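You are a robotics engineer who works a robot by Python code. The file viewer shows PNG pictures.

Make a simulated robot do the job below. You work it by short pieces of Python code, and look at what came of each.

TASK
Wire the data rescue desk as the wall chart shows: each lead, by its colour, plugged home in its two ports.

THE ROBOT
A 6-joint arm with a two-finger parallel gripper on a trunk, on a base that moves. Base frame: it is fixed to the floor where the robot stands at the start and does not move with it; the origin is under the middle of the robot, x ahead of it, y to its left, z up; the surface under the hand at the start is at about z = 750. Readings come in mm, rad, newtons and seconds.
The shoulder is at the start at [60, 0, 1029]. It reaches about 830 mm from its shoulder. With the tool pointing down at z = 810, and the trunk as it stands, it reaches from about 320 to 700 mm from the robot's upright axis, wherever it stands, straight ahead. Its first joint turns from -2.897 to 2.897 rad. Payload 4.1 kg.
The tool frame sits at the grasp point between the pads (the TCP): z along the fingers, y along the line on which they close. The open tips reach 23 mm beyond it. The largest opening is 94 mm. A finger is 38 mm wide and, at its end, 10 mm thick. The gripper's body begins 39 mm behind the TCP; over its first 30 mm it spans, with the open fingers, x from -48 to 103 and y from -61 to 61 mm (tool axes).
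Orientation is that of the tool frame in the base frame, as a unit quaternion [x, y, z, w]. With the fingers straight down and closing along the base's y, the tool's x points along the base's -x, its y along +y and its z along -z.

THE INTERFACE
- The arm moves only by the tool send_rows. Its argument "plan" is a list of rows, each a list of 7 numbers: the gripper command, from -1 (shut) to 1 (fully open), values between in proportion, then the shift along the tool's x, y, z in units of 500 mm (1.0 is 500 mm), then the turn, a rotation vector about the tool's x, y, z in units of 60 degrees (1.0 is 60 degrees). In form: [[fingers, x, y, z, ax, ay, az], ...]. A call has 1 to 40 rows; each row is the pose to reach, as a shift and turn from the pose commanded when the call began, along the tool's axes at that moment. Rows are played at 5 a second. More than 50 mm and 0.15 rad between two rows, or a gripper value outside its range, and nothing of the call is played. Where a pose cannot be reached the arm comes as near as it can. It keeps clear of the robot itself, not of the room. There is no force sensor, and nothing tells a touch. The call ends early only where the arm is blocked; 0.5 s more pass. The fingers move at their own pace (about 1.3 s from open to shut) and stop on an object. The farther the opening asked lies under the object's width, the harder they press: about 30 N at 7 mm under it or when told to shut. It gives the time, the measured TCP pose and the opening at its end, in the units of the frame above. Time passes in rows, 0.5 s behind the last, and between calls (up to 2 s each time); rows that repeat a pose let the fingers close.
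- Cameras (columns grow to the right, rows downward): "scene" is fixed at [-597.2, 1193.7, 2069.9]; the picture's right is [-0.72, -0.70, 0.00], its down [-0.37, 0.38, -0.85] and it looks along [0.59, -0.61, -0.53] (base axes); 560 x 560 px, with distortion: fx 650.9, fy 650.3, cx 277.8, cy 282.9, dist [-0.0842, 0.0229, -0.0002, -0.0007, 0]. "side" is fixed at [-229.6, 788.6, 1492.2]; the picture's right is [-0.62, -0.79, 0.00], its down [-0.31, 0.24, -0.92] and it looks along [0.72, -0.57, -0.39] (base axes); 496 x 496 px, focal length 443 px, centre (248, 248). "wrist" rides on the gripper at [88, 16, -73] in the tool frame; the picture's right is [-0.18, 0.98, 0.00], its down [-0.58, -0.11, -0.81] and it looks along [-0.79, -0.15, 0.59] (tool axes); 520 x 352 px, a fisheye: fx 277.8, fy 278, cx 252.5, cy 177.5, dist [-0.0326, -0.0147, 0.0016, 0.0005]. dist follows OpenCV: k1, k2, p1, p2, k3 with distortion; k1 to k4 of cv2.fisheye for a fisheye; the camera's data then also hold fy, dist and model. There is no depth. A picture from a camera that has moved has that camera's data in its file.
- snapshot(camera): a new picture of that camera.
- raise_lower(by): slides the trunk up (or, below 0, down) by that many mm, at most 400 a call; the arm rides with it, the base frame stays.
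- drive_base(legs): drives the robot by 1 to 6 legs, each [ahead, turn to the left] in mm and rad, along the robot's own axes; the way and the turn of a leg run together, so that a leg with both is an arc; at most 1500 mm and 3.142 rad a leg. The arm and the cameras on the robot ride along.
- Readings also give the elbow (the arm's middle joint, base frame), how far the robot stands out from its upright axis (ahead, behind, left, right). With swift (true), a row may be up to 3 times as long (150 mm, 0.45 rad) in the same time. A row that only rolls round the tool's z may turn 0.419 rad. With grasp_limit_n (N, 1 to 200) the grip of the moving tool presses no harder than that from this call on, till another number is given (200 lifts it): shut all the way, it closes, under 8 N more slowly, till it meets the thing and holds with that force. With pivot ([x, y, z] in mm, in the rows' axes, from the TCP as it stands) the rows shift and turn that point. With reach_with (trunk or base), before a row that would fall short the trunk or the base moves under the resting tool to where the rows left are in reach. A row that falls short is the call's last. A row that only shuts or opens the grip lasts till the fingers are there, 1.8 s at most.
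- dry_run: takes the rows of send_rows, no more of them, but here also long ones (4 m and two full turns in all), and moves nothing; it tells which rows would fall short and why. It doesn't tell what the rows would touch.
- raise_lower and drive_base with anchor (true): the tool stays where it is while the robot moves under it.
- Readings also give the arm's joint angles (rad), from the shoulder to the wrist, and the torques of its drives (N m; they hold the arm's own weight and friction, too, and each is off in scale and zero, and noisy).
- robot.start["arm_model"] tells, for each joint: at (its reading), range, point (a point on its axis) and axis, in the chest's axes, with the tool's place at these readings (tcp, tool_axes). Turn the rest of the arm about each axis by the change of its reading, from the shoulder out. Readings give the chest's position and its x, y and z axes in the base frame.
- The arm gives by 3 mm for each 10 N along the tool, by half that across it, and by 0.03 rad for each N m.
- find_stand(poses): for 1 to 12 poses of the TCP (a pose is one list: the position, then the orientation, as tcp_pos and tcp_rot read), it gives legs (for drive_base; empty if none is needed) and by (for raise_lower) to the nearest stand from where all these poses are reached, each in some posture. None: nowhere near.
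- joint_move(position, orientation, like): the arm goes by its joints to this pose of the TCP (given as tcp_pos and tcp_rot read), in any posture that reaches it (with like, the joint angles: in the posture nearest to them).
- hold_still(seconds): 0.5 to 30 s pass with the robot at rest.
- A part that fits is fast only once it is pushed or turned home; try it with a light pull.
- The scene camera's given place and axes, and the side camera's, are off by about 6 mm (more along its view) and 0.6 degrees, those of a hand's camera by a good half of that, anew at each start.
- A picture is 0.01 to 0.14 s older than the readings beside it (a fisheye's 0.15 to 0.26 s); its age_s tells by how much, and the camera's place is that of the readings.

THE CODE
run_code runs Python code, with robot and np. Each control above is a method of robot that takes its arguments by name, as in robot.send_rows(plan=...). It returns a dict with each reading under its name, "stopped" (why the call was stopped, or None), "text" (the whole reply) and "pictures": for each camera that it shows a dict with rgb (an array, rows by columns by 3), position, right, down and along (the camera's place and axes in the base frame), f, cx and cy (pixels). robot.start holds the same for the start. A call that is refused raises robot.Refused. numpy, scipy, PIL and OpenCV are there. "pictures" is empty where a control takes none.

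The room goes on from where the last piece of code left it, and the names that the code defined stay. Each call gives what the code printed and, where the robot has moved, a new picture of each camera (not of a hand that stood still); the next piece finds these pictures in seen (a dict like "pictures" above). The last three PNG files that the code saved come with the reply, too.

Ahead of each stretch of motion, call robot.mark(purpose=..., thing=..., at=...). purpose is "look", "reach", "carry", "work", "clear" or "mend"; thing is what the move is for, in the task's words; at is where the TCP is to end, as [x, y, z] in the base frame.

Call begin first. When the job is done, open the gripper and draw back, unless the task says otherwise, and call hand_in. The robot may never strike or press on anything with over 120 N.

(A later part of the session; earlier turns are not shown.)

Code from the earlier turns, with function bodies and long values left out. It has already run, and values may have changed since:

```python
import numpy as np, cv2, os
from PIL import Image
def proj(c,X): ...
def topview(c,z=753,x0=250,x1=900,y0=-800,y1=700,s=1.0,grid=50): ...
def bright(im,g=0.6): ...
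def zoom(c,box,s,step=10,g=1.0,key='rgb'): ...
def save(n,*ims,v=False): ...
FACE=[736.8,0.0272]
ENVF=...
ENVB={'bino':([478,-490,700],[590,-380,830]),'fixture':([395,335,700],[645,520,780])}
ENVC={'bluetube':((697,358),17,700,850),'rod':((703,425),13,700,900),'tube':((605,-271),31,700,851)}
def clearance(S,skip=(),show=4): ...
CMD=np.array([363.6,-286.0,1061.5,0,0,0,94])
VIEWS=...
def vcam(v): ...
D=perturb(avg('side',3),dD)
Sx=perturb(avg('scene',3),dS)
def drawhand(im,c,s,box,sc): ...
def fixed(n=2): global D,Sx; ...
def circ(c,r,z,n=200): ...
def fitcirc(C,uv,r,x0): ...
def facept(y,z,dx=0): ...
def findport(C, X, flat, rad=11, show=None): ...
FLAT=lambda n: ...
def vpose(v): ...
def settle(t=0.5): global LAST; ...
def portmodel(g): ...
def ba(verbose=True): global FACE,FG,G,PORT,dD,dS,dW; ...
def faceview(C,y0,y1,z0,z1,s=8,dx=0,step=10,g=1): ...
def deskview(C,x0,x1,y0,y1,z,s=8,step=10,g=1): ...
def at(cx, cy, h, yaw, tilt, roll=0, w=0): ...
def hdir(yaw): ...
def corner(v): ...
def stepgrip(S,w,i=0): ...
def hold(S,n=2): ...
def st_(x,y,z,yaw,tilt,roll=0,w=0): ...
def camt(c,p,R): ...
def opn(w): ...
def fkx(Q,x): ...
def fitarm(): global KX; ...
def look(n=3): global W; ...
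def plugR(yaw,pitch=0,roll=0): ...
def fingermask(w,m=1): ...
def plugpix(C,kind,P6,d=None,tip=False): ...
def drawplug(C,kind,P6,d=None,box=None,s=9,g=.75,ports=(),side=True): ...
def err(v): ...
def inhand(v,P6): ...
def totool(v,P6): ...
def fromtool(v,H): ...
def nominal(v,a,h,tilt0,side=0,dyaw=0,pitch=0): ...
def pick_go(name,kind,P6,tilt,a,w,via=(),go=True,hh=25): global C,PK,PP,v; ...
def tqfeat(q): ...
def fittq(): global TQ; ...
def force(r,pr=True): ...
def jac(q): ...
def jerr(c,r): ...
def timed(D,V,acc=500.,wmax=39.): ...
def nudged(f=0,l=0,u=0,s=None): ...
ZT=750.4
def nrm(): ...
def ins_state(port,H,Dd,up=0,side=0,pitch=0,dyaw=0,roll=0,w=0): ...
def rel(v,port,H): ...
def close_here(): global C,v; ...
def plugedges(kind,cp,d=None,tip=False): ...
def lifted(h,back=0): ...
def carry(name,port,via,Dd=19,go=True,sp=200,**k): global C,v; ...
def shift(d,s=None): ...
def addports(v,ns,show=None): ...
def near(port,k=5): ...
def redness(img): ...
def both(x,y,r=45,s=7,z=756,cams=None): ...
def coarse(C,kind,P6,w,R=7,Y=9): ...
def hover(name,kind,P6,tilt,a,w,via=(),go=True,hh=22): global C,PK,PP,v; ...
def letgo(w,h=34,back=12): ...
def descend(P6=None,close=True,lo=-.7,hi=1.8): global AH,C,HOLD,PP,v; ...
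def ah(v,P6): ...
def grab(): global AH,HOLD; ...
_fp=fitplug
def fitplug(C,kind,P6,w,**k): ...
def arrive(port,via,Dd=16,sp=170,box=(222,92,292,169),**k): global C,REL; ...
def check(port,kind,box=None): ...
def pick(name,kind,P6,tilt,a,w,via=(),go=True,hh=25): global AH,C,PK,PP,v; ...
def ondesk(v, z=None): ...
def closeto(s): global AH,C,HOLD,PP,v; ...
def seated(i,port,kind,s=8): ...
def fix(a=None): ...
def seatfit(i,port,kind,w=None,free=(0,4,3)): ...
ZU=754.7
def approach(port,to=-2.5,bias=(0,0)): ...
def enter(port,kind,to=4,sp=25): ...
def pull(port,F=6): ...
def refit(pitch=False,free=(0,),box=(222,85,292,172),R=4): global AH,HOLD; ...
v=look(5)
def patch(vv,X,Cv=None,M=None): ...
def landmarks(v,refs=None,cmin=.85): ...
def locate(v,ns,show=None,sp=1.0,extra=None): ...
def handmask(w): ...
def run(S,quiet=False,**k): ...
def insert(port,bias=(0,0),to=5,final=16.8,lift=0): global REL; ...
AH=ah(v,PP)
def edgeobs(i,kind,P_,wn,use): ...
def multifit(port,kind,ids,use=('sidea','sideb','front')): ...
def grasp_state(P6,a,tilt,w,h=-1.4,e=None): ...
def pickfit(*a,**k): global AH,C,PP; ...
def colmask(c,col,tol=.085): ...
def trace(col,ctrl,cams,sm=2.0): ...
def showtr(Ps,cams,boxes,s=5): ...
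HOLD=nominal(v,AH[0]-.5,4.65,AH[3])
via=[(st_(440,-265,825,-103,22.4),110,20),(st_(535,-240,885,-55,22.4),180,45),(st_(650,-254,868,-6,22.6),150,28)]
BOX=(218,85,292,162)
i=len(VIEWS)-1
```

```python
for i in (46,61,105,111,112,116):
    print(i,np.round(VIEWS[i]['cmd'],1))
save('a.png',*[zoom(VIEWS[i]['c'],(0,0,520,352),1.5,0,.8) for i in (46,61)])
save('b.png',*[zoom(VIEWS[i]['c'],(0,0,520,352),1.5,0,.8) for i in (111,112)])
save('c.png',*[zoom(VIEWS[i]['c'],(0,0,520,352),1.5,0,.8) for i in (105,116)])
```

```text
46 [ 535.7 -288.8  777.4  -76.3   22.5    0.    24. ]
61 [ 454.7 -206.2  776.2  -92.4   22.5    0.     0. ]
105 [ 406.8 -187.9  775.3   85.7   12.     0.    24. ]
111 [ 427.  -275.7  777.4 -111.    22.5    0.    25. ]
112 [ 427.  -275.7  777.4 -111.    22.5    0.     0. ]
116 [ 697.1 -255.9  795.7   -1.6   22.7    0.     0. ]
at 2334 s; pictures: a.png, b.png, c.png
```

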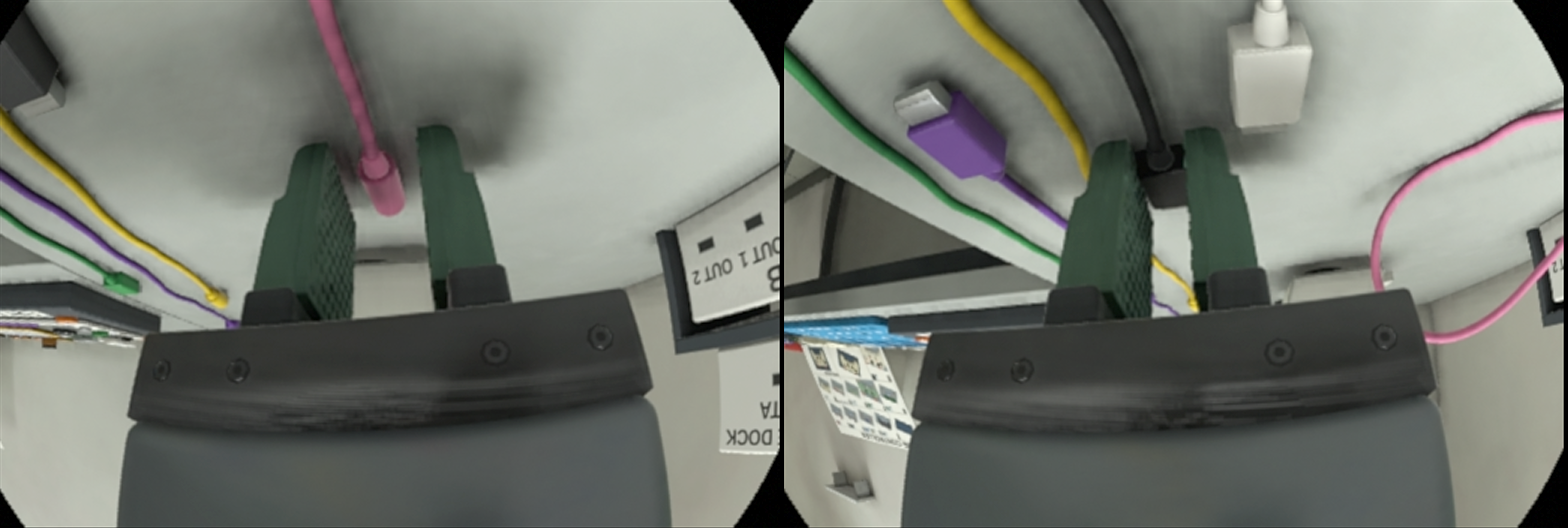

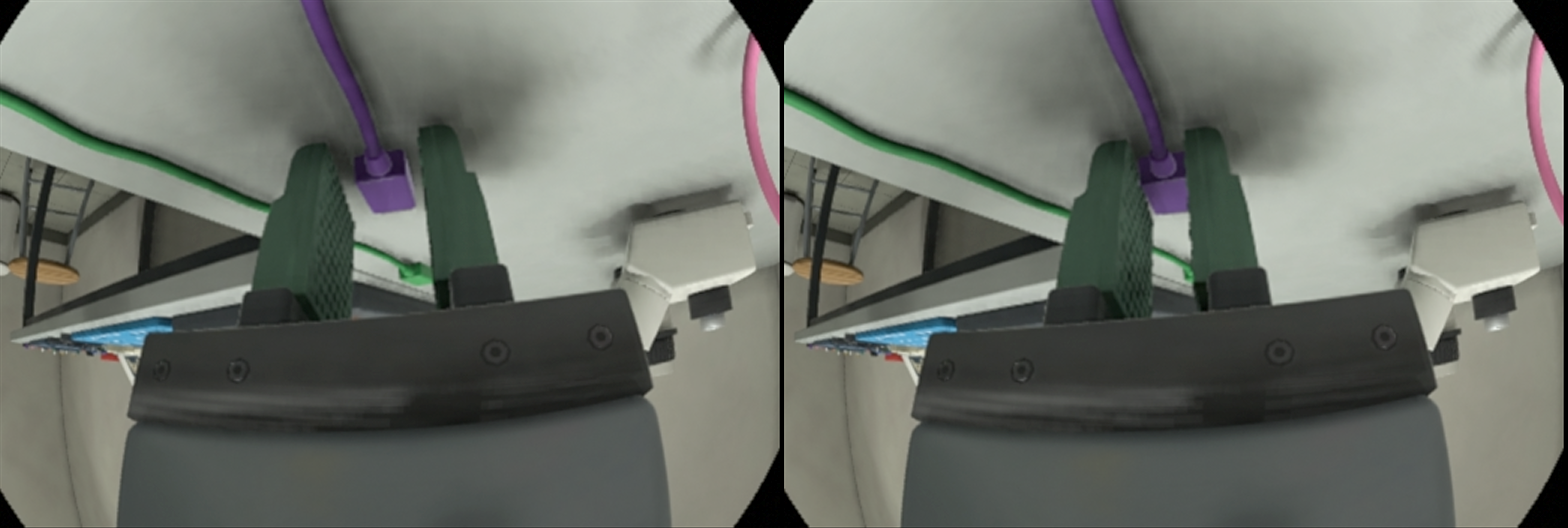

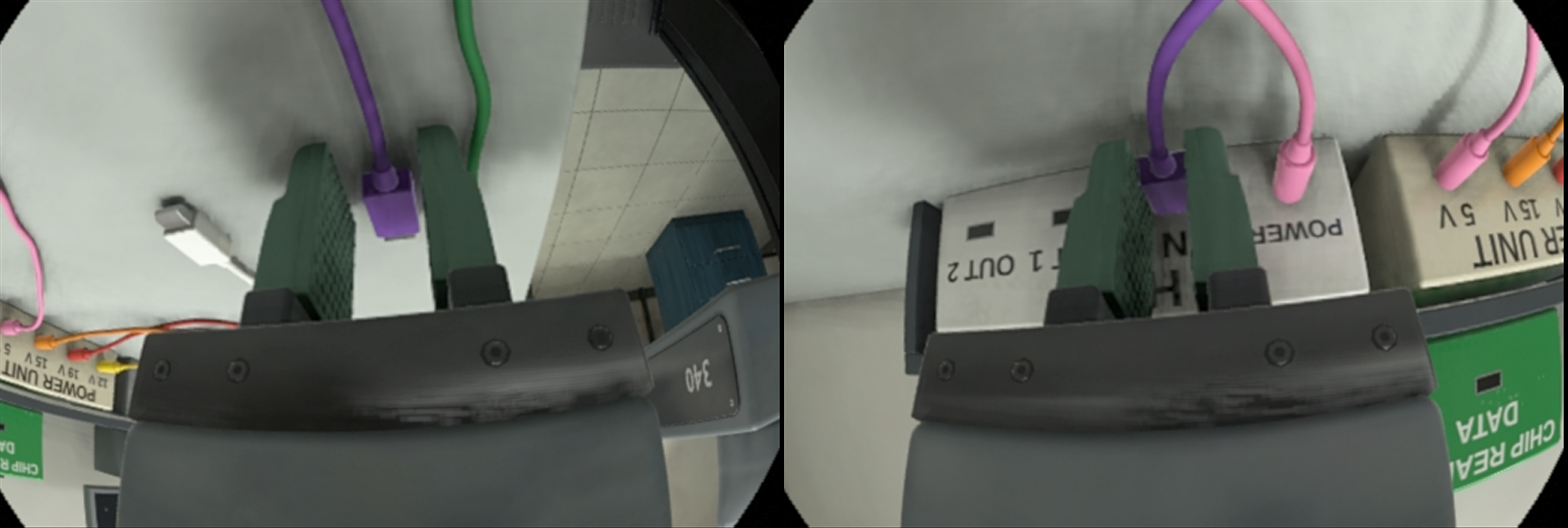

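```python
G0=np.array([374,-423,ZU]); cand=[]
for i,vv in enumerate(VIEWS):
    try:
        Cv=vcam(vv); u=proj(Cv,G0[None])[0]; d=G0-Cv['position']
        if d@Cv['along']>0 and 0<u[0]<520 and 0<u[1]<352:
            px=vv['c']['rgb'][max(0,int(u[1])-6):int(u[1])+7,max(0,int(u[0])-6):int(u[0])+7].reshape(-1,3).astype(int)
            g=((px[:,1]-px[:,0]>40)&(px[:,1]>80)).mean()
            if g>.03: cand.append((round(np.linalg.norm(d)),i,np.round(u),round(g,2)))
    except Exception as e: pass
print(sorted(cand,key=lambda a:a[0]))
ims=[]
for d,i,u,g in sorted(cand,key=lambda a:a[0])[:6]:
    ims.append(zoom(VIEWS[i]['c'],(int(u[0])-30,int(u[1])-20,int(u[0])+30,int(u[1])+20),8,10,.8))
save('a.png',*ims[:3]); 
if len(ims)>3: save('b.png',*ims[3:])
```

```text
[(270, 111, array([280., 182.]), np.float64(0.63)), (288, 47, array([ 83., 188.]), np.float64(0.64)), (290, 46, array([ 81., 187.]), np.float64(0.46)), (337, 40, array([ 33., 206.]), np.float64(0.41)), (338, 41, array([ 34., 208.]), np.float64(0.37)), (339, 39, array([ 28., 184.]), np.float64(0.43)), (391, 9, array([ 37., 205.]), np.float64(0.31)), (401, 8, array([ 45., 206.]), np.float64(0.31)), (405, 7, array([ 46., 218.]), np.float64(0.32)), (421, 1, array([160.,  13.]), np.float64(0.78)), (432, 20, array([ 58., 207.]), np.float64(0.34)), (434, 21, array([ 59., 208.]), np.float64(0.34)), (434, 22, array([ 58., 207.]), np.float64(0.34)), (436, 10, array([ 61., 158.]), np.float64(0.4)), (441, 0, array([174.,  49.]), np.float64(0.75)), (500, 19, array([101., 188.]), np.float64(0.39))]
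at 2334 s; pictures: a.png, b.png
```

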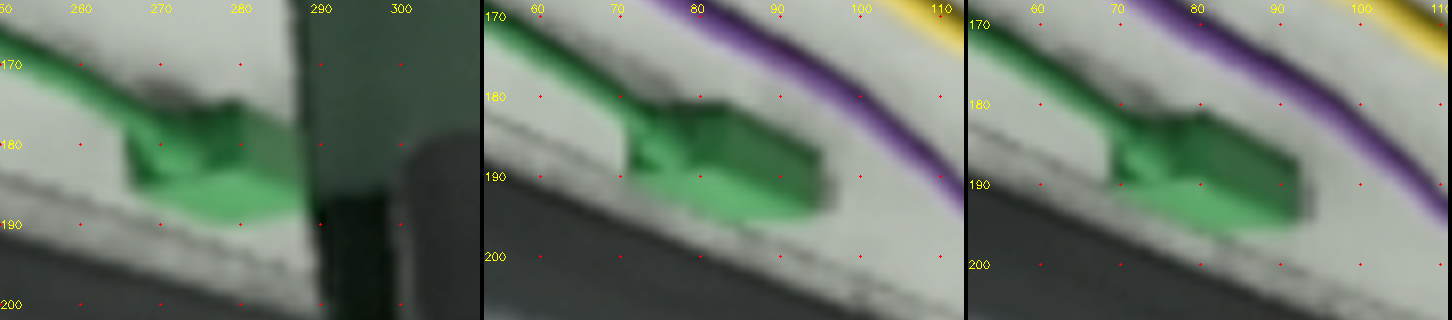

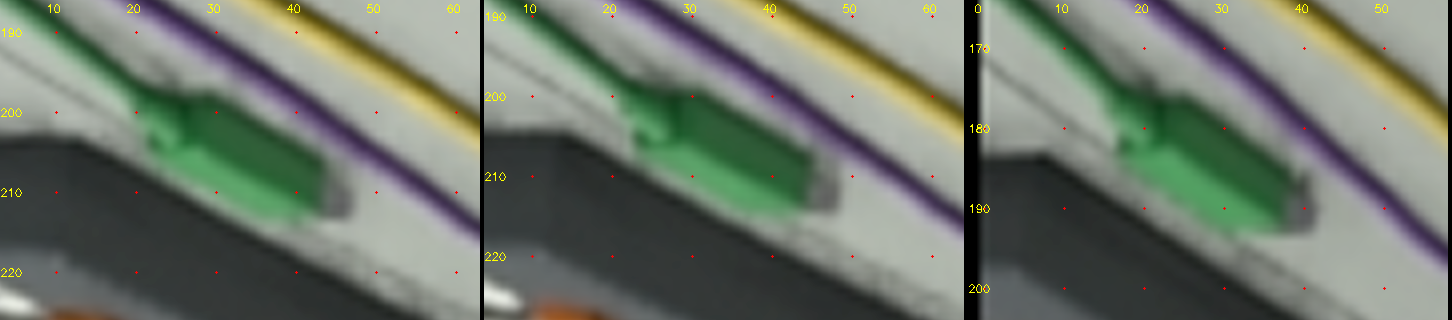

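```python
for i in (111,47,46,40,39,1,0):
    Cv=vcam(VIEWS[i]); print(i,end=' ')
    try:
        Pq=coarse(Cv,'usb',[374,-437,ZU,-90,0,0],VIEWS[i]['r']['opening'],R=6,Y=9)
        _fp(Cv,'usb',Pq,VIEWS[i]['r']['opening'],win=(2,1.5,1))
    except Exception as e: print(e)
save('a.png',*[drawplug(vcam(VIEWS[i]),'usb',[374,-437,ZU,-90,0,0],s=8,side=False) for i in (111,47,40,1)])
```

```text
111 plug [ 372.43 -436.09  754.7   -91.17    0.      0.  ] {} {'rear': (12, 0.07), 'front': (8, -0.1), 'sidea': (12, 0.2), 'posta': (4, 0.11), 'bottoma': (3, 0.55), 'sideb': (6, -0.13), 'postb': (4, -0.01), 'lowb': (6, -0.25), 'bottomb': (3, 0.05)}
47 plug [ 372.87 -436.62  754.7   -92.66    0.      0.  ] {} {'rear': (12, 0.21), 'front': (12, -0.11), 'sidea': (10, -0.26), 'posta': (4, -0.0), 'bottoma': (3, 0.1), 'sideb': (12, 0.04), 'postb': (4, 0.08), 'lowb': (12, -0.07), 'fpostb': (4, 0.23), 'bottomb': (3, 0.07)}
46 plug [ 369.61 -442.86  754.7   -92.66    0.      0.  ] {} {'rear': (12, 0.0), 'front': (12, -0.08), 'sidea': (11, -0.23), 'posta': (4, -0.17), 'bottoma': (2, 0.68), 'sideb': (12, -0.09), 'postb': (4, 0.46), 'lowb': (12, 0.03), 'fpostb': (4, 0.27), 'bottomb': (3, -0.15)}
40 plug [ 376.27 -430.11  754.7   -88.57    0.      0.  ] {} {'rear': (6, 0.4), 'posta': (4, 0.35), 'bottoma': (3, 0.06), 'postb': (4, 0.12), 'lowb': (11, -0.13)}
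39 plug [ 372.12 -437.16  754.7   -96.56    0.      0.  ] {} {'rear': (12, 0.2), 'front': (12, -0.19), 'sidea': (12, -0.2), 'posta': (4, 0.13), 'bottoma': (2, 0.69), 'sideb': (12, 0.16), 'postb': (3, -0.08), 'lowb': (12, 0.01), 'fpostb': (3, -0.15), 'bottomb': (3, 0.14)}
1 plug [ 374.09 -435.72  754.7   -91.52    0.      0.  ] {} {'rear': (9, -0.09), 'front': (12, 0.05), 'sidea': (6, -0.9), 'posta': (4, -0.19), 'lowa': (12, 0.06), 'fposta': (4, 0.07), 'bottoma': (3, 0.04), 'sideb': (12, 0.15), 'postb': (4, -0.02), 'bottomb': (3, -0.12)}
0 plug [ 373.54 -436.36  754.7   -89.94    0.      0.  ] {} {'rear': (8, 0.19), 'front': (12, 0.1), 'sidea': (7, 0.05), 'posta': (3, -0.82), 'lowa': (12, 0.1), 'fposta': (4, -0.17), 'bottoma': (3, -0.08), 'sideb': (12, -0.06), 'postb': (4, 0.07), 'bottomb': (3, 0.11)}
at 2334 s; pictures: a.png
```

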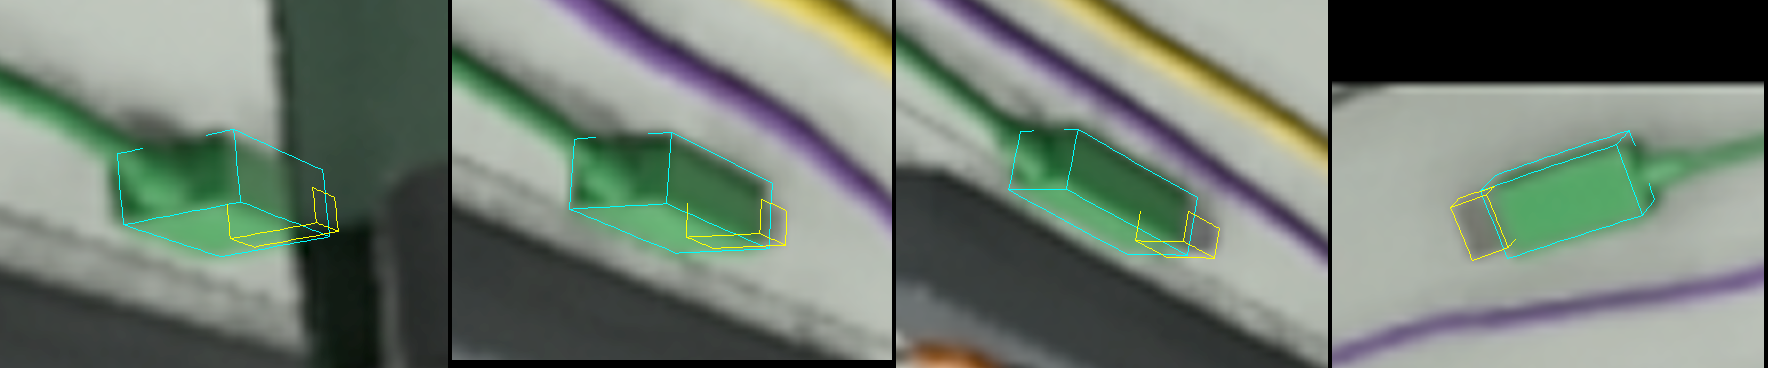

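```python
c0=CMD.copy(); l=lifted(50,10); l[6]=24
CMD[6]=24
via=[(l,110,14),(st_(620,-275,895,-22,22.5,0,25),220,60),(st_(420,-365,860,-80,22.5,0,25),220,60)]
S=pick('green lead','usb',[373.3,-436.2,ZU,-91,0,0],22.5,38.5,25,via=via,go=False)
CMD[:]=c0
print(np.round(S,0))
```

```text
clear: [(('finger', 'lower'), 8.1, 0), (('bulge', 'dock'), 10.3, 0), (('finger', 'shelf'), 10.5, 1), (('finger', 'bino'), 19.3, 11)] rows 17
ik err 0.0 qmin [ 0.47  0.54  1.27 -1.09  0.27 -0.71] qmax [0.94 1.02 2.   0.34 0.54 1.69] maxstep [0.06 0.09 0.12 0.13 0.04 0.21]
[[ 695. -256.  805.   -2.   23.    0.   25.]
 [ 691. -256.  827.   -2.   23.    0.   25.]
 [ 680. -258.  851.   -4.   23.    0.   25.]
 [ 655. -265.  869.  -11.   23.    0.   25.]
 [ 629. -273.  883.  -19.   23.    0.   25.]
 [ 603. -283.  888.  -27.   23.    0.   25.]
 [ 576. -295.  887.  -35.   23.    0.   25.]
 [ 550. -307.  883.  -42.   22.    0.   25.]
 [ 523. -319.  878.  -50.   22.    0.   25.]
 [ 496. -331.  873.  -58.   22.    0.   25.]
 [ 469. -343.  869.  -66.   22.    0.   25.]
 [ 442. -356.  861.  -73.   22.    0.   25.]
 [ 414. -372.  847.  -81.   22.    0.   25.]
 [ 389. -391.  821.  -87.   22.    0.   25.]
 [ 375. -403.  798.  -91.   22.    0.   25.]
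 [ 374. -406.  785.  -91.   22.    0.   25.]
 [ 374. -406.  777.  -91.   22.    0.   25.]]
at 2334 s; pictures: none, as the robot has not moved
```

```python
via=[letgo(24,50,10),(st_(620,-275,895,-22,22.5,0,25),220,60),(st_(420,-365,860,-80,22.5,0,25),220,60)]
pickfit('green lead','usb',[373.3,-436.2,ZU,-91,0,0],22.5,38.5,25,via=via)
fixed(2); save('b.png',zoom(D,(130,255,400,410),5,0,.85))
```

```text
clear: [(('finger', 'lower'), 8.1, 0), (('bulge', 'dock'), 10.3, 0), (('finger', 'shelf'), 10.5, 1), (('finger', 'bino'), 19.3, 11)] rows 17
ik err 0.0 qmin [ 0.47  0.54  1.27 -1.08  0.27 -0.71] qmax [0.94 1.02 2.   0.34 0.54 1.68] maxstep [0.06 0.09 0.12 0.13 0.04 0.21]
t 2338.9 stopped None | tcp [ 375.4 -408.2  777.9] [-9.075e+01  2.251e+01 -2.000e-02] open 24.8 | read-cmd [ 1.6 -1.7  0.5] [ 0.25  0.01 -0.02] | q [ 0.937  0.764  1.923 -1.047  0.269  1.641] tq [ -0.06 -13.2   -4.07  -0.17  -0.2   -0.03]
view 117 cam-cmd [ 0.6 -2.1  1.3] fk-cmd [ 0.4 -2.   2.1] [ 0.26 -0.1   0.03]
force on hand ~ [-1.1  1.1  4.6] res [-0.06  1.74  0.47  0.07 -0.27]
plug [ 372.97 -438.56  754.7   -91.28    0.      0.  ] {} {'rear': (12, 0.11), 'front': (12, -0.32), 'sidea': (12, -0.2), 'posta': (4, 0.02), 'bottoma': (3, 0.39), 'sideb': (12, 0.44), 'postb': (4, 0.09), 'lowb': (9, -0.47), 'fpostb': (4, -0.09), 'bottomb': (3, -0.26)}
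a,side,h,tilt,dyaw [38.96 -0.92  3.67 22.4  -0.54] corner z 751.03
dz -0.88
plug [ 373.35 -436.79  754.7   -90.98    0.      0.  ] {} {'rear': (12, 0.09), 'front': (12, -0.14), 'sidea': (12, -0.11), 'posta': (4, 0.26), 'bottoma': (3, 0.19), 'sideb': (12, 0.2), 'postb': (4, -0.08), 'lowb': (9, -0.21), 'fpostb': (4, -0.36), 'bottomb': (3, -0.09)}
a,side,h,tilt,dyaw [37.19 -0.56  4.55 22.4  -0.24] corner z 750.15
at 2339 s; pictures: scene, wrist, side, a.png, b.png
```

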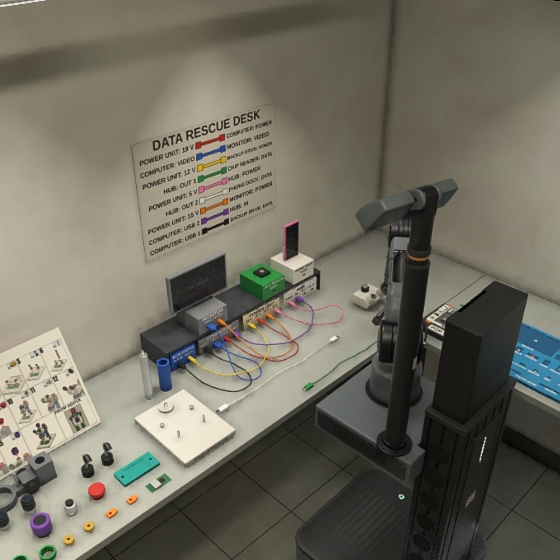

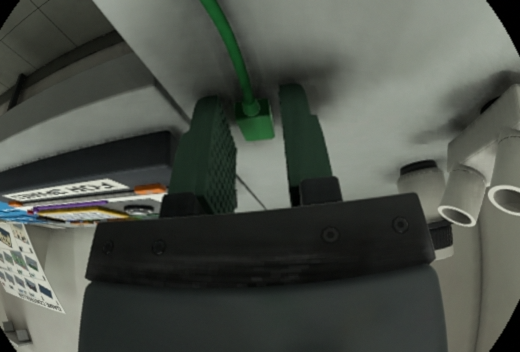

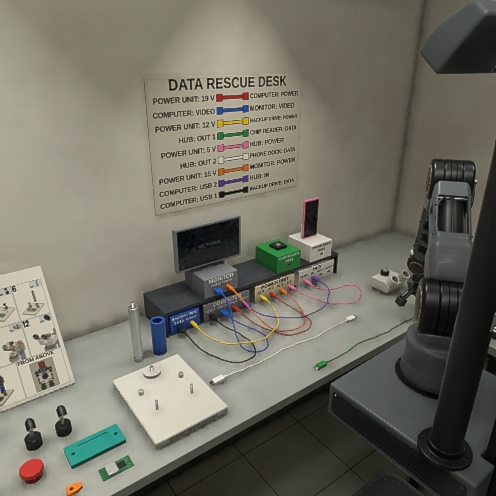

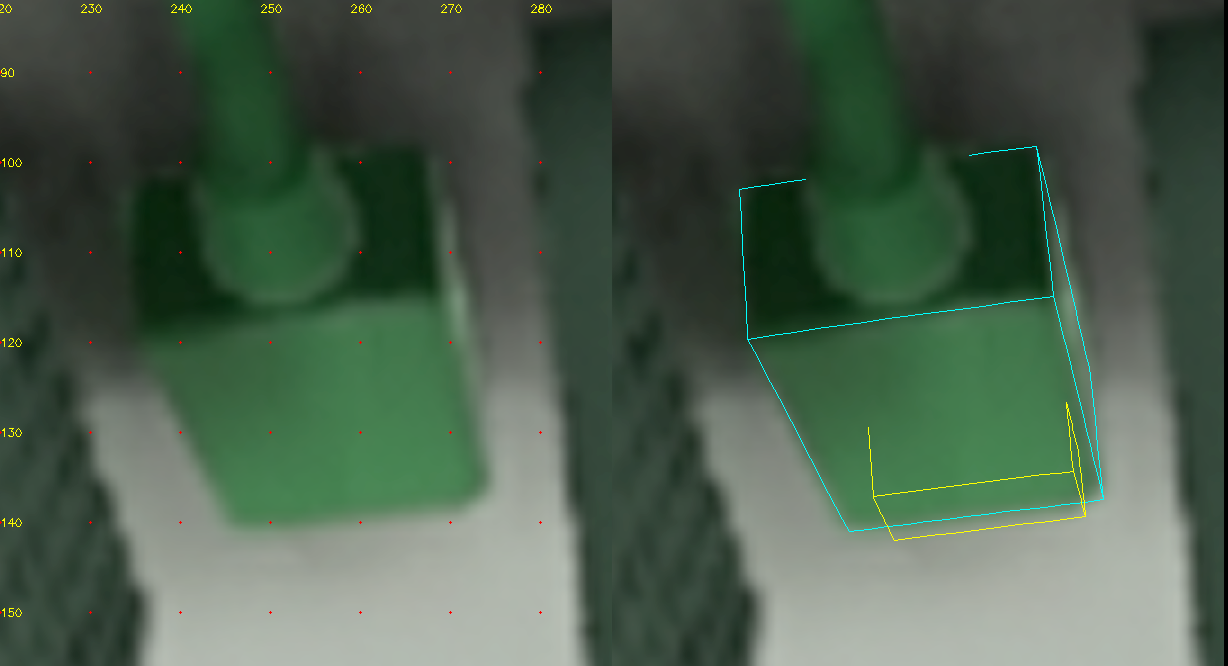

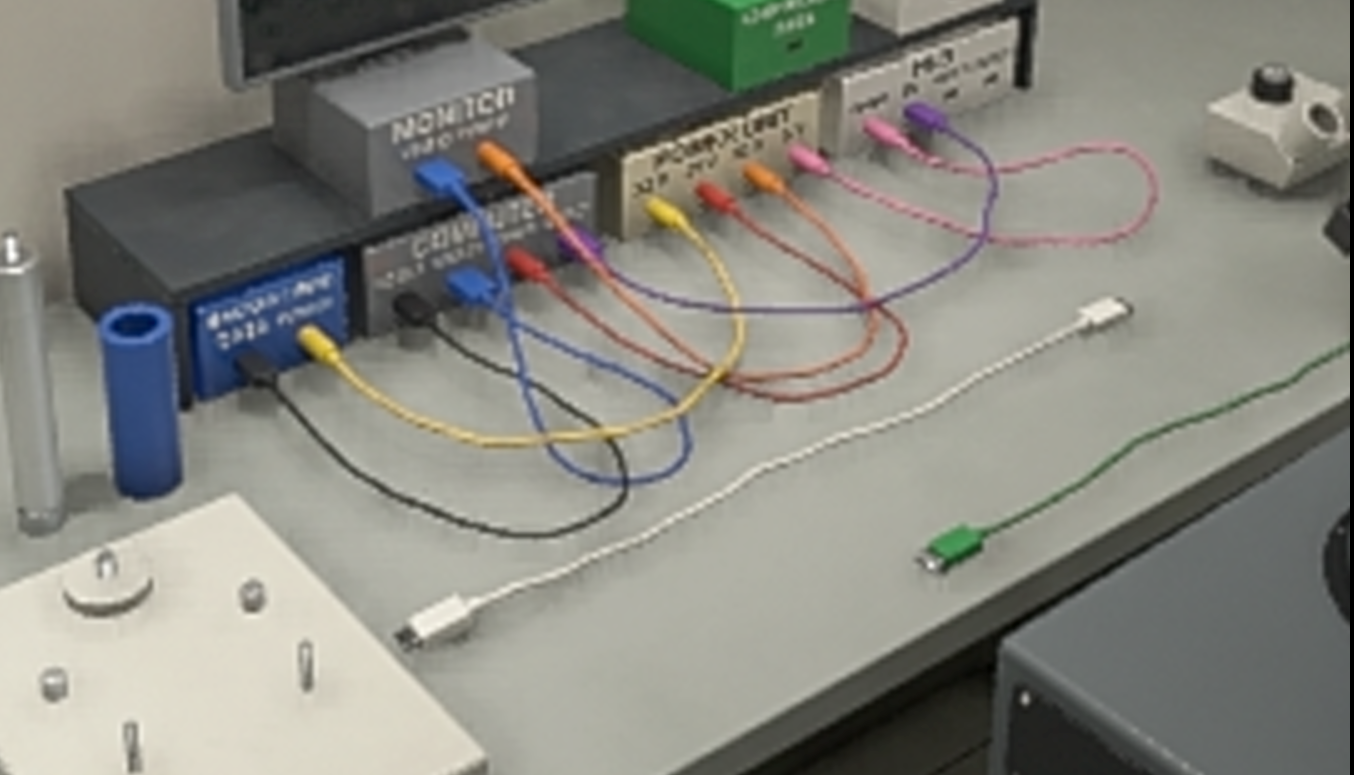

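```python
closeto(fix(38.4))
print(CMD)
via=[(lifted(55,6),110,25),(st_(425,-385,885,-55,22.5,0,0),160,60),(st_(560,-325,905,-5,22.5,0,0),170,50),(st_(645,-300,865,-1.6,22.5,0,0),140,35)]
S=carry('green lead','H_O1',via,Dd=16,sp=110,go=False,pitch=.4); print(np.round(S))
```

```text
t 2340.2 stopped None | tcp [ 375.1 -407.7  777.9] [-9.140e+01  2.259e+01  3.000e-02] open 14.7 | read-cmd [ 1.7 -2.5  0.5] [-0.16  0.09  0.03] | q [ 0.935  0.764  1.925 -1.061  0.272  1.667] tq [ -0.91 -11.92  -2.59  -0.04  -0.3    0.05]
view 118 cam-cmd [ 0.7 -2.8  0.8] fk-cmd [ 0.7 -2.6  1.9] [-0.11  0.04  0.1 ]
force on hand ~ [-1.3 -2.1  6.1] res [-0.91  3.01  1.93  0.2  -0.38]
dz -0.67
a,side,h,tilt,dyaw [37.71 -0.07  4.55 22.54  0.37] corner z 750.15
refit da 0.9 g 2.55 -> a 38.61 h 4.55 tilt 22.54
[ 373.39381405 -405.23648097  777.42021446  -91.23765063   22.5
    0.            0.        ]
clear: [(('finger', 'table'), 5.8, 0), (('finger', 'lower'), 19.5, 22), (('bulge', 'dock'), 22.1, 22), (('finger', 'shelf'), 29.4, 22)] rows 23
ik err 0.0 qmin [ 0.55  0.5   1.21 -1.03  0.27 -0.91] qmax [0.93 1.06 1.99 0.42 0.58 1.63] maxstep [0.04 0.06 0.08 0.18 0.05 0.28]
[[ 373. -404.  785.  -91.   22.    0.    0.]
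 [ 373. -402.  804.  -91.   22.    0.    0.]
 [ 376. -399.  826.  -89.   22.    0.    0.]
 [ 384. -396.  842.  -84.   22.    0.    0.]
 [ 395. -393.  854.  -76.   22.    0.    0.]
 [ 406. -390.  865.  -69.   22.    0.    0.]
 [ 419. -386.  874.  -61.   22.    0.    0.]
 [ 434. -380.  881.  -54.   22.    0.    0.]
 [ 450. -373.  887.  -46.   22.    0.    0.]
 [ 469. -365.  891.  -39.   22.    0.    0.]
 [ 489. -357.  894.  -31.   22.    0.    0.]
 [ 509. -348.  897.  -24.   22.    0.    0.]
 [ 530. -338.  900.  -16.   22.    0.    0.]
 [ 556. -328.  899.   -9.   22.    0.    0.]
 [ 583. -319.  893.   -5.   22.    0.    0.]
 [ 607. -311.  883.   -3.   22.    0.    0.]
 [ 629. -305.  870.   -2.   23.    0.    0.]
 [ 645. -300.  852.   -2.   23.    0.    0.]
 [ 653. -298.  832.   -2.   23.    0.    0.]
 [ 658. -297.  811.   -2.   23.    0.    0.]
 [ 667. -297.  799.   -2.   23.    0.    0.]
 [ 676. -297.  796.   -2.   23.    0.    0.]
 [ 682. -297.  795.   -2.   23.    0.    0.]]
at 2340 s; pictures: scene, wrist, side, a.png
```

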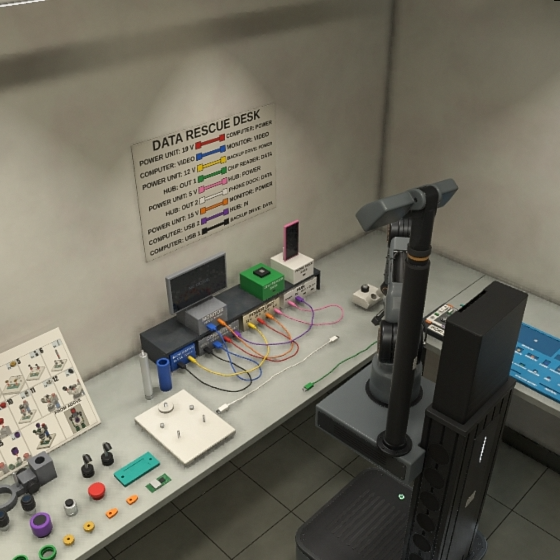

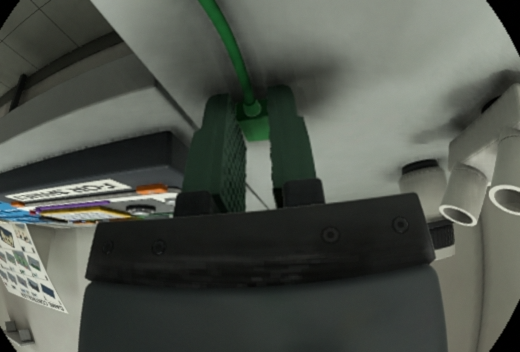

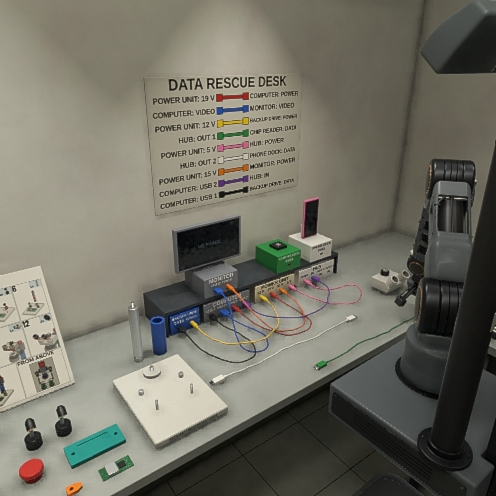

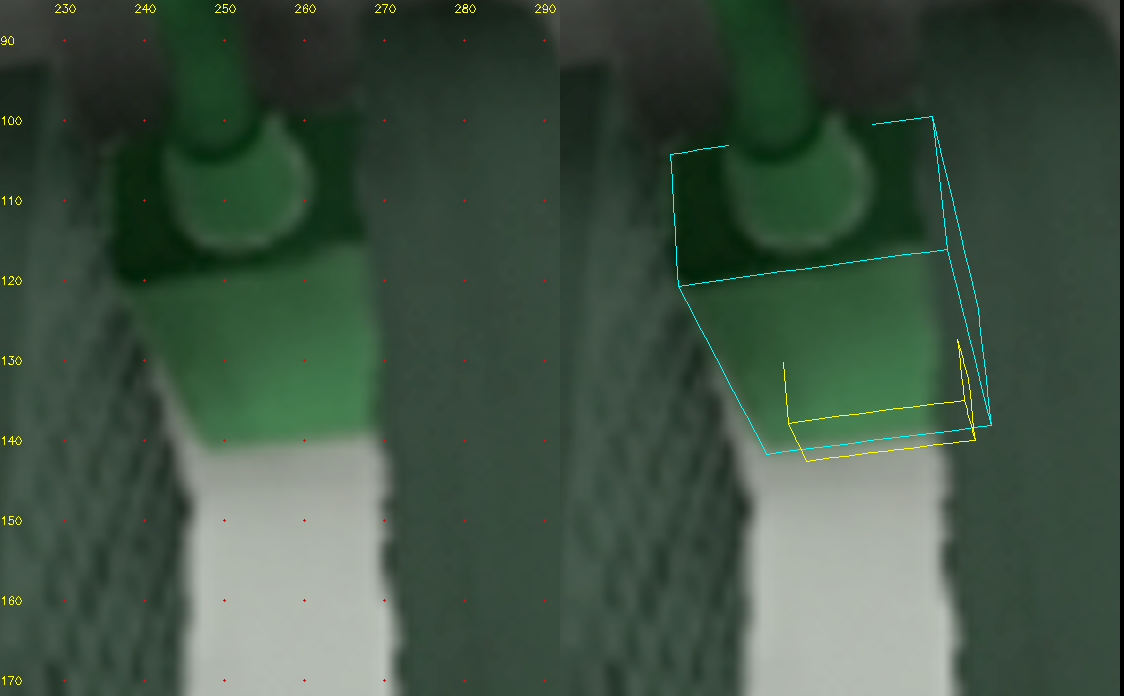

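```python
BOX=(218,85,292,162)
via=[(lifted(55,6),110,25),(st_(425,-385,905,-55,22.5,0,0),160,60),(st_(570,-322,935,-5,22.5,0,0),170,50),(st_(645,-300,875,-1.6,22.5,0,0),150,35)]
arrive('H_O1',via,sp=110,box=BOX,pitch=.4)
```

```text
clear: [(('finger', 'table'), 6.1, 0), (('finger', 'lower'), 19.5, 22), (('bulge', 'dock'), 22.1, 22), (('finger', 'shelf'), 29.4, 22)] rows 23
ik err 0.0 qmin [ 0.55  0.46  1.21 -1.03  0.28 -0.87] qmax [0.93 1.06 1.99 0.41 0.62 1.63] maxstep [0.04 0.07 0.08 0.17 0.05 0.29]
t 2345.8 stopped None | tcp [ 684.1 -297.7  794.4] [-1.84 22.95  0.14] open 14.7 | read-cmd [ 1.6 -0.3 -0.7] [-0.27  0.02  0.14] | q [ 0.543  1.07   1.199  0.375  0.553 -0.801] tq [ 6.000e-02 -1.975e+01 -6.800e+00 -2.000e-02 -3.000e-01  1.000e-02]
view 119 cam-cmd [ 2.1 -0.1 -0.7] fk-cmd [ 2.3  0.4 -0.1] [-0.18 -0.05  0.15]
H_O2 x | DOCK x | CHIP [1.17 0.46] | 
located: dp [ 0.07 -0.25 -0.45] dr [ 0.01  0.01 -0.  ] ports 1 [[-0.7, 0.2]] labels 6 rms 0.25
tip rel. port: along -4.71 left 0.12 up -0.57 | yaw -0.18 pitch 0.34 roll 0.16
force on hand ~ [ 0.6 -0.2 -0.8] res [ 0.06 -0.43  0.05 -0.04  0.02]
at 2346 s; pictures: scene, wrist, side, a.png, b.png
```

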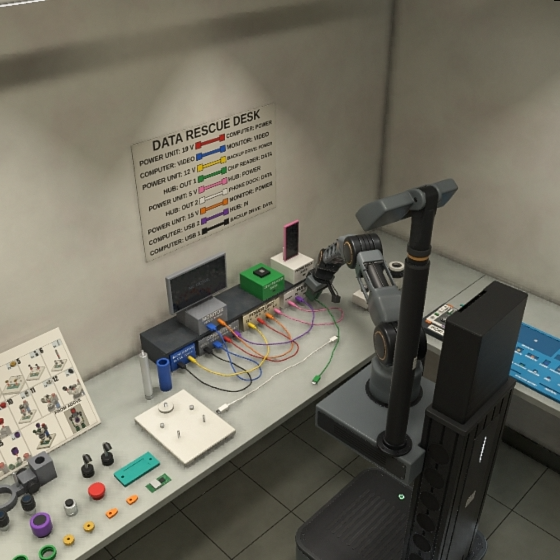

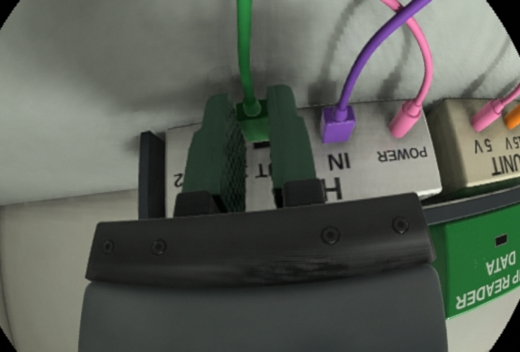

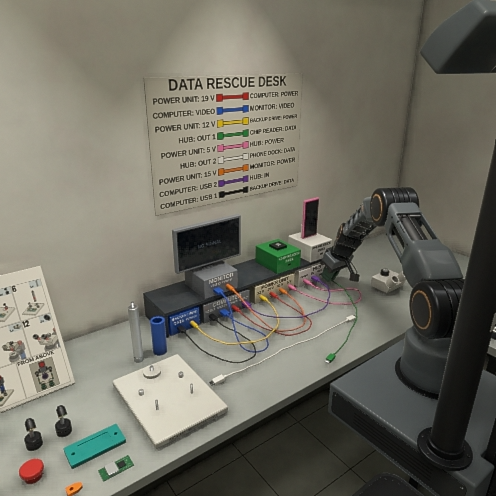

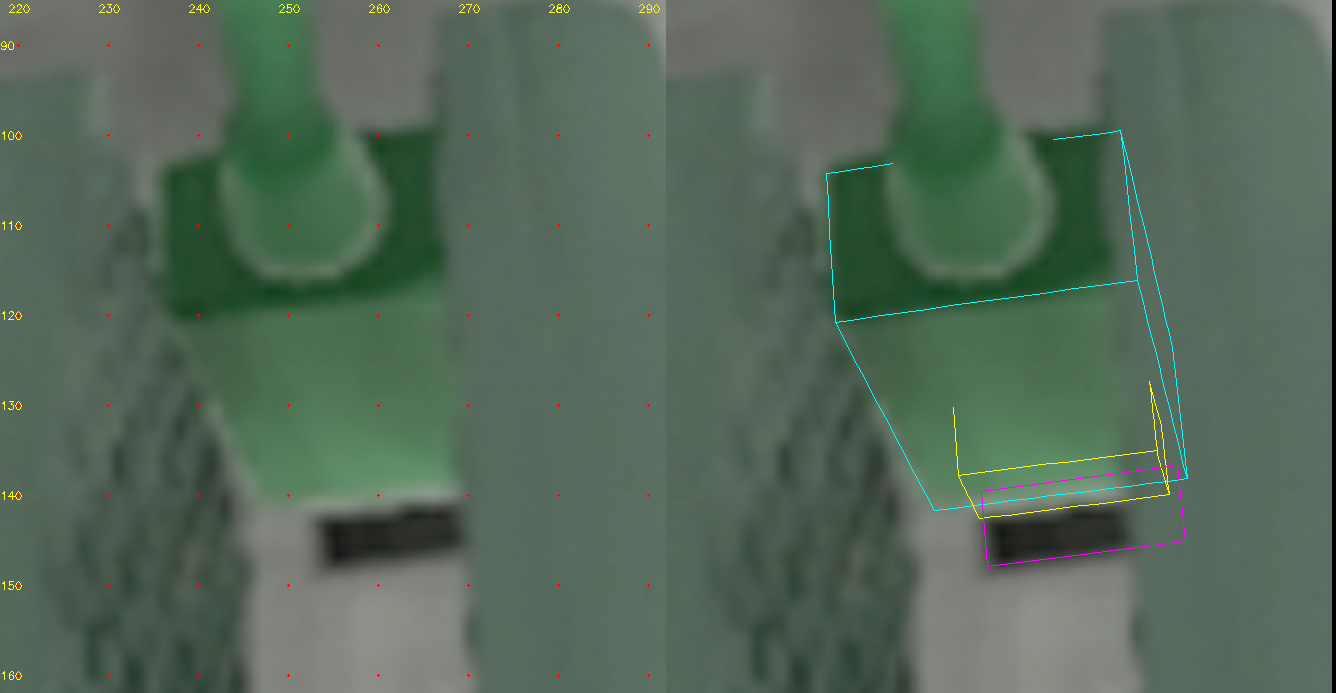

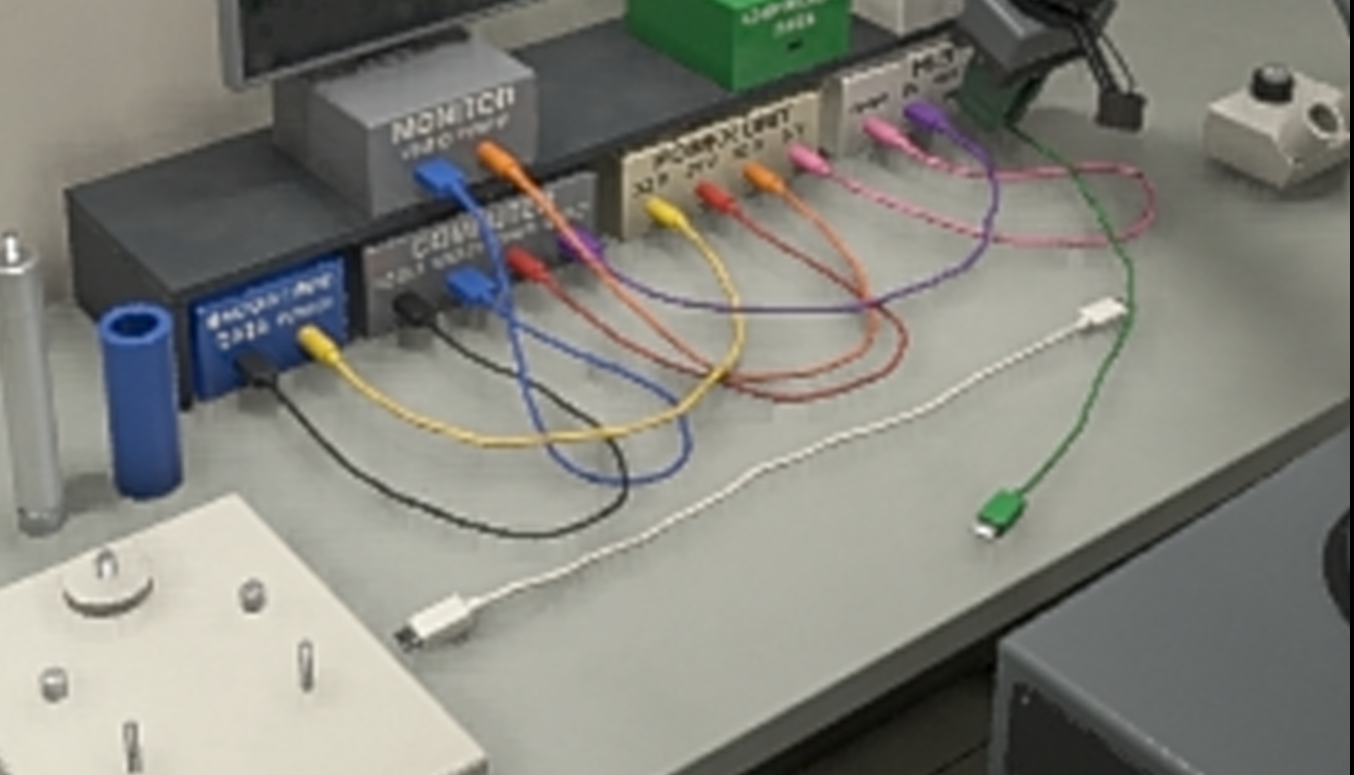

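```python
insert('H_O1',bias=(.25,.1),to=4.5,final=17)
fixed(3); save('b.png',*both(400,5,r=50,s=6))
```

```text
t 2347.1 stopped None | tcp [ 691.8 -298.2  795.1] [-1.69 22.73  0.34] open 14.7 | read-cmd [ 0.1 -0.6 -0.6] [-0.11 -0.21  0.34] | q [ 0.538  1.093  1.152  0.358  0.578 -0.775] tq [ -0.55 -19.42  -7.82   0.14  -0.64   0.02]
view 120 cam-cmd [ 0.1 -0.7 -0.8] fk-cmd [ 0.2 -0.2 -1. ] [-0.25 -0.23  0.34]
H_O2 x | DOCK x | CHIP [ 0.68 -0.14] | 
located: dp [-0.04 -0.33  0.09] dr [ 0.01  0.   -0.  ] ports 1 [[-0.3, 0.2]] labels 7 rms 0.22
tip rel. port: along 2.24 left -0.46 up -0.31 | yaw -0.26 pitch 0.17 roll 0.34
force on hand ~ [-3.1  0.7  1. ] res [-0.55  0.11 -0.87  0.12 -0.32]
t 2348.6 stopped None | tcp [ 700.3 -298.1  795.9] [-1.42 22.03  0.51] open 14.7 | read-cmd [-3.9 -0.2  0.2] [ 0.16 -0.91  0.51] | q [ 0.529  1.127  1.082  0.328  0.621 -0.738] tq [ -2.01 -21.54 -11.1    0.77  -2.61   0.04]
view 121 cam-cmd [-3.5  1.9  1. ] fk-cmd [-2.8  0.4 -1.4] [ 0.   -0.88  0.52]
H_O2 x | DOCK x | 
located: dp [-0.69 -0.19  0.82] dr [-0. -0.  0.] ports 0 [] labels 6 rms 0.1
tip rel. port: along 10.81 left 0.51 up -0.46 | yaw 0.01 pitch -0.47 roll 0.52
force on hand ~ [-15.7   4.5   3.2] res [-2.01 -1.73 -4.04  0.75 -2.29]
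t 2349.7 stopped None | tcp [ 700.7 -297.2  794.7] [-1.62 23.2   0.1 ] open 14.7 | read-cmd [ 4.5  0.5 -1. ] [-0.04  0.26  0.1 ] | q [ 0.532  1.112  1.117  0.354  0.585 -0.768] tq [  1.55 -17.76  -5.62  -0.26   0.3   -0.03]
view 122 cam-cmd [ 4.3  0.6 -0.8] fk-cmd [ 2.9  0.1 -1.5] [-0.03  0.2   0.15]
H_O2 x | DOCK x | CHIP [ 1.95 -0.28] | 
located: dp [ 1.06 -0.05  0.45] dr [ 0.01  0.01 -0.01] ports 1 [[-0.7, 0.3]] labels 6 rms 0.16
tip rel. port: along 10.76 left 0.32 up -0.17 | yaw -0.04 pitch 0.59 roll 0.16
force on hand ~ [4.4 0.3 1.3] res [ 1.55  1.93  1.41 -0.28  0.63]
HOME
at 2350 s; pictures: scene, wrist, side, b.png
```

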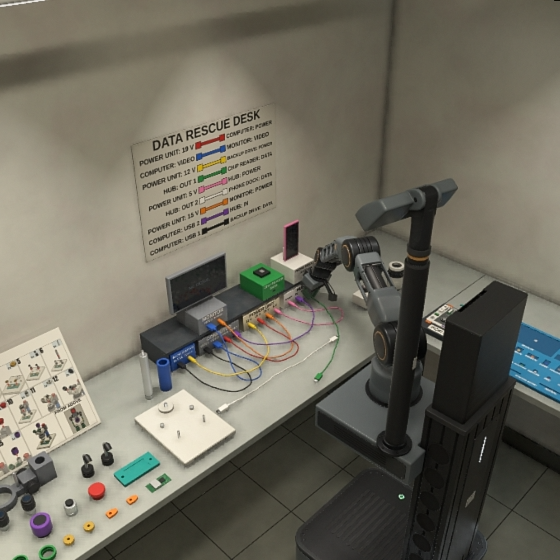

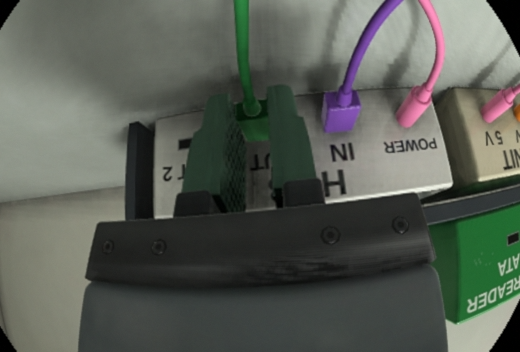

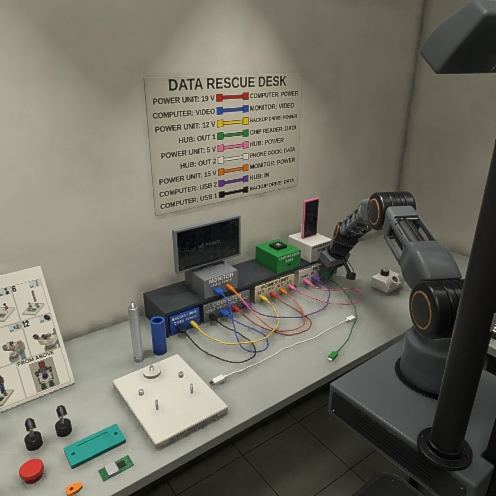

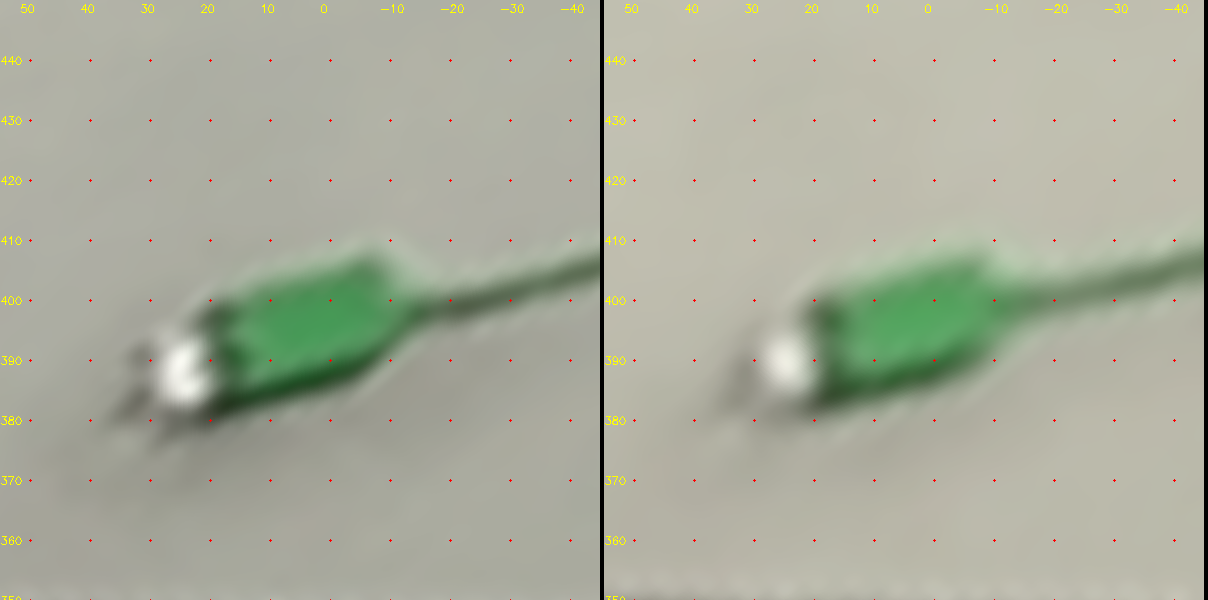

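```python
for Cc in (D,Sx):
    Pq,_=_fp(Cc,'usb',[390.5,18,ZU,105,0,0],200,win=(1.5,1)) if False else (None,None)
def blob(c,x,y,col,r=30,z=755.5):
    s=4; im=deskview(c,x-r,x+r,y-r,y+r,z,s,0,1).astype(float)
    return im
save('a.png',*[drawplug(Cc,'usb',[390.5,18,ZU,105,0,0],s=16,side=False,g=.9) for Cc in (D,Sx)])
c0=CMD.copy(); l=lifted(50,10); l[6]=24; CMD[6]=24
via=[(l,110,14),(st_(620,-250,895,15,20,0,25),220,60),(st_(440,-70,865,90,12,0,25),220,60)]
S=pick('green lead','usb',[390.5,18,ZU,105,0,0],12,42,25,via=via,go=False)
CMD[:]=c0
print(np.round(S,0))
```

```text
clear: [(('finger', 'lower'), 7.6, 0), (('bulge', 'dock'), 10.2, 0), (('finger', 'shelf'), 10.4, 1), (('finger', 'dock'), 20.3, 1)] rows 20
ik err 0.0 qmin [ 0.16  0.35  1.16  0.34  0.31 -2.64] qmax [ 0.55  1.07  2.44  0.67  0.7  -0.76] maxstep [0.07 0.12 0.15 0.09 0.09 0.15]
[[ 694. -298.  805.   -2.   23.    0.   25.]
 [ 690. -298.  825.   -2.   23.    0.   25.]
 [ 682. -294.  848.   -0.   23.    0.   25.]
 [ 655. -275.  869.    6.   22.    0.   25.]
 [ 629. -255.  884.   14.   20.    0.   25.]
 [ 607. -236.  889.   21.   19.    0.   25.]
 [ 588. -218.  889.   28.   19.    0.   25.]
 [ 570. -200.  887.   36.   18.    0.   25.]
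 [ 552. -182.  884.   43.   17.    0.   25.]
 [ 534. -164.  881.   51.   16.    0.   25.]
 [ 516. -146.  878.   58.   15.    0.   25.]
 [ 499. -129.  875.   66.   15.    0.   25.]
 [ 481. -111.  872.   73.   14.    0.   25.]
 [ 463.  -92.  867.   80.   13.    0.   25.]
 [ 444.  -72.  858.   88.   12.    0.   25.]
 [ 425.  -49.  841.   95.   12.    0.   25.]
 [ 408.  -26.  816.  101.   12.    0.   25.]
 [ 399.  -12.  795.  105.   12.    0.   25.]
 [ 398.  -10.  783.  105.   12.    0.   25.]
 [ 398.   -9.  775.  105.   12.    0.   25.]]
at 2350 s; pictures: a.png
```

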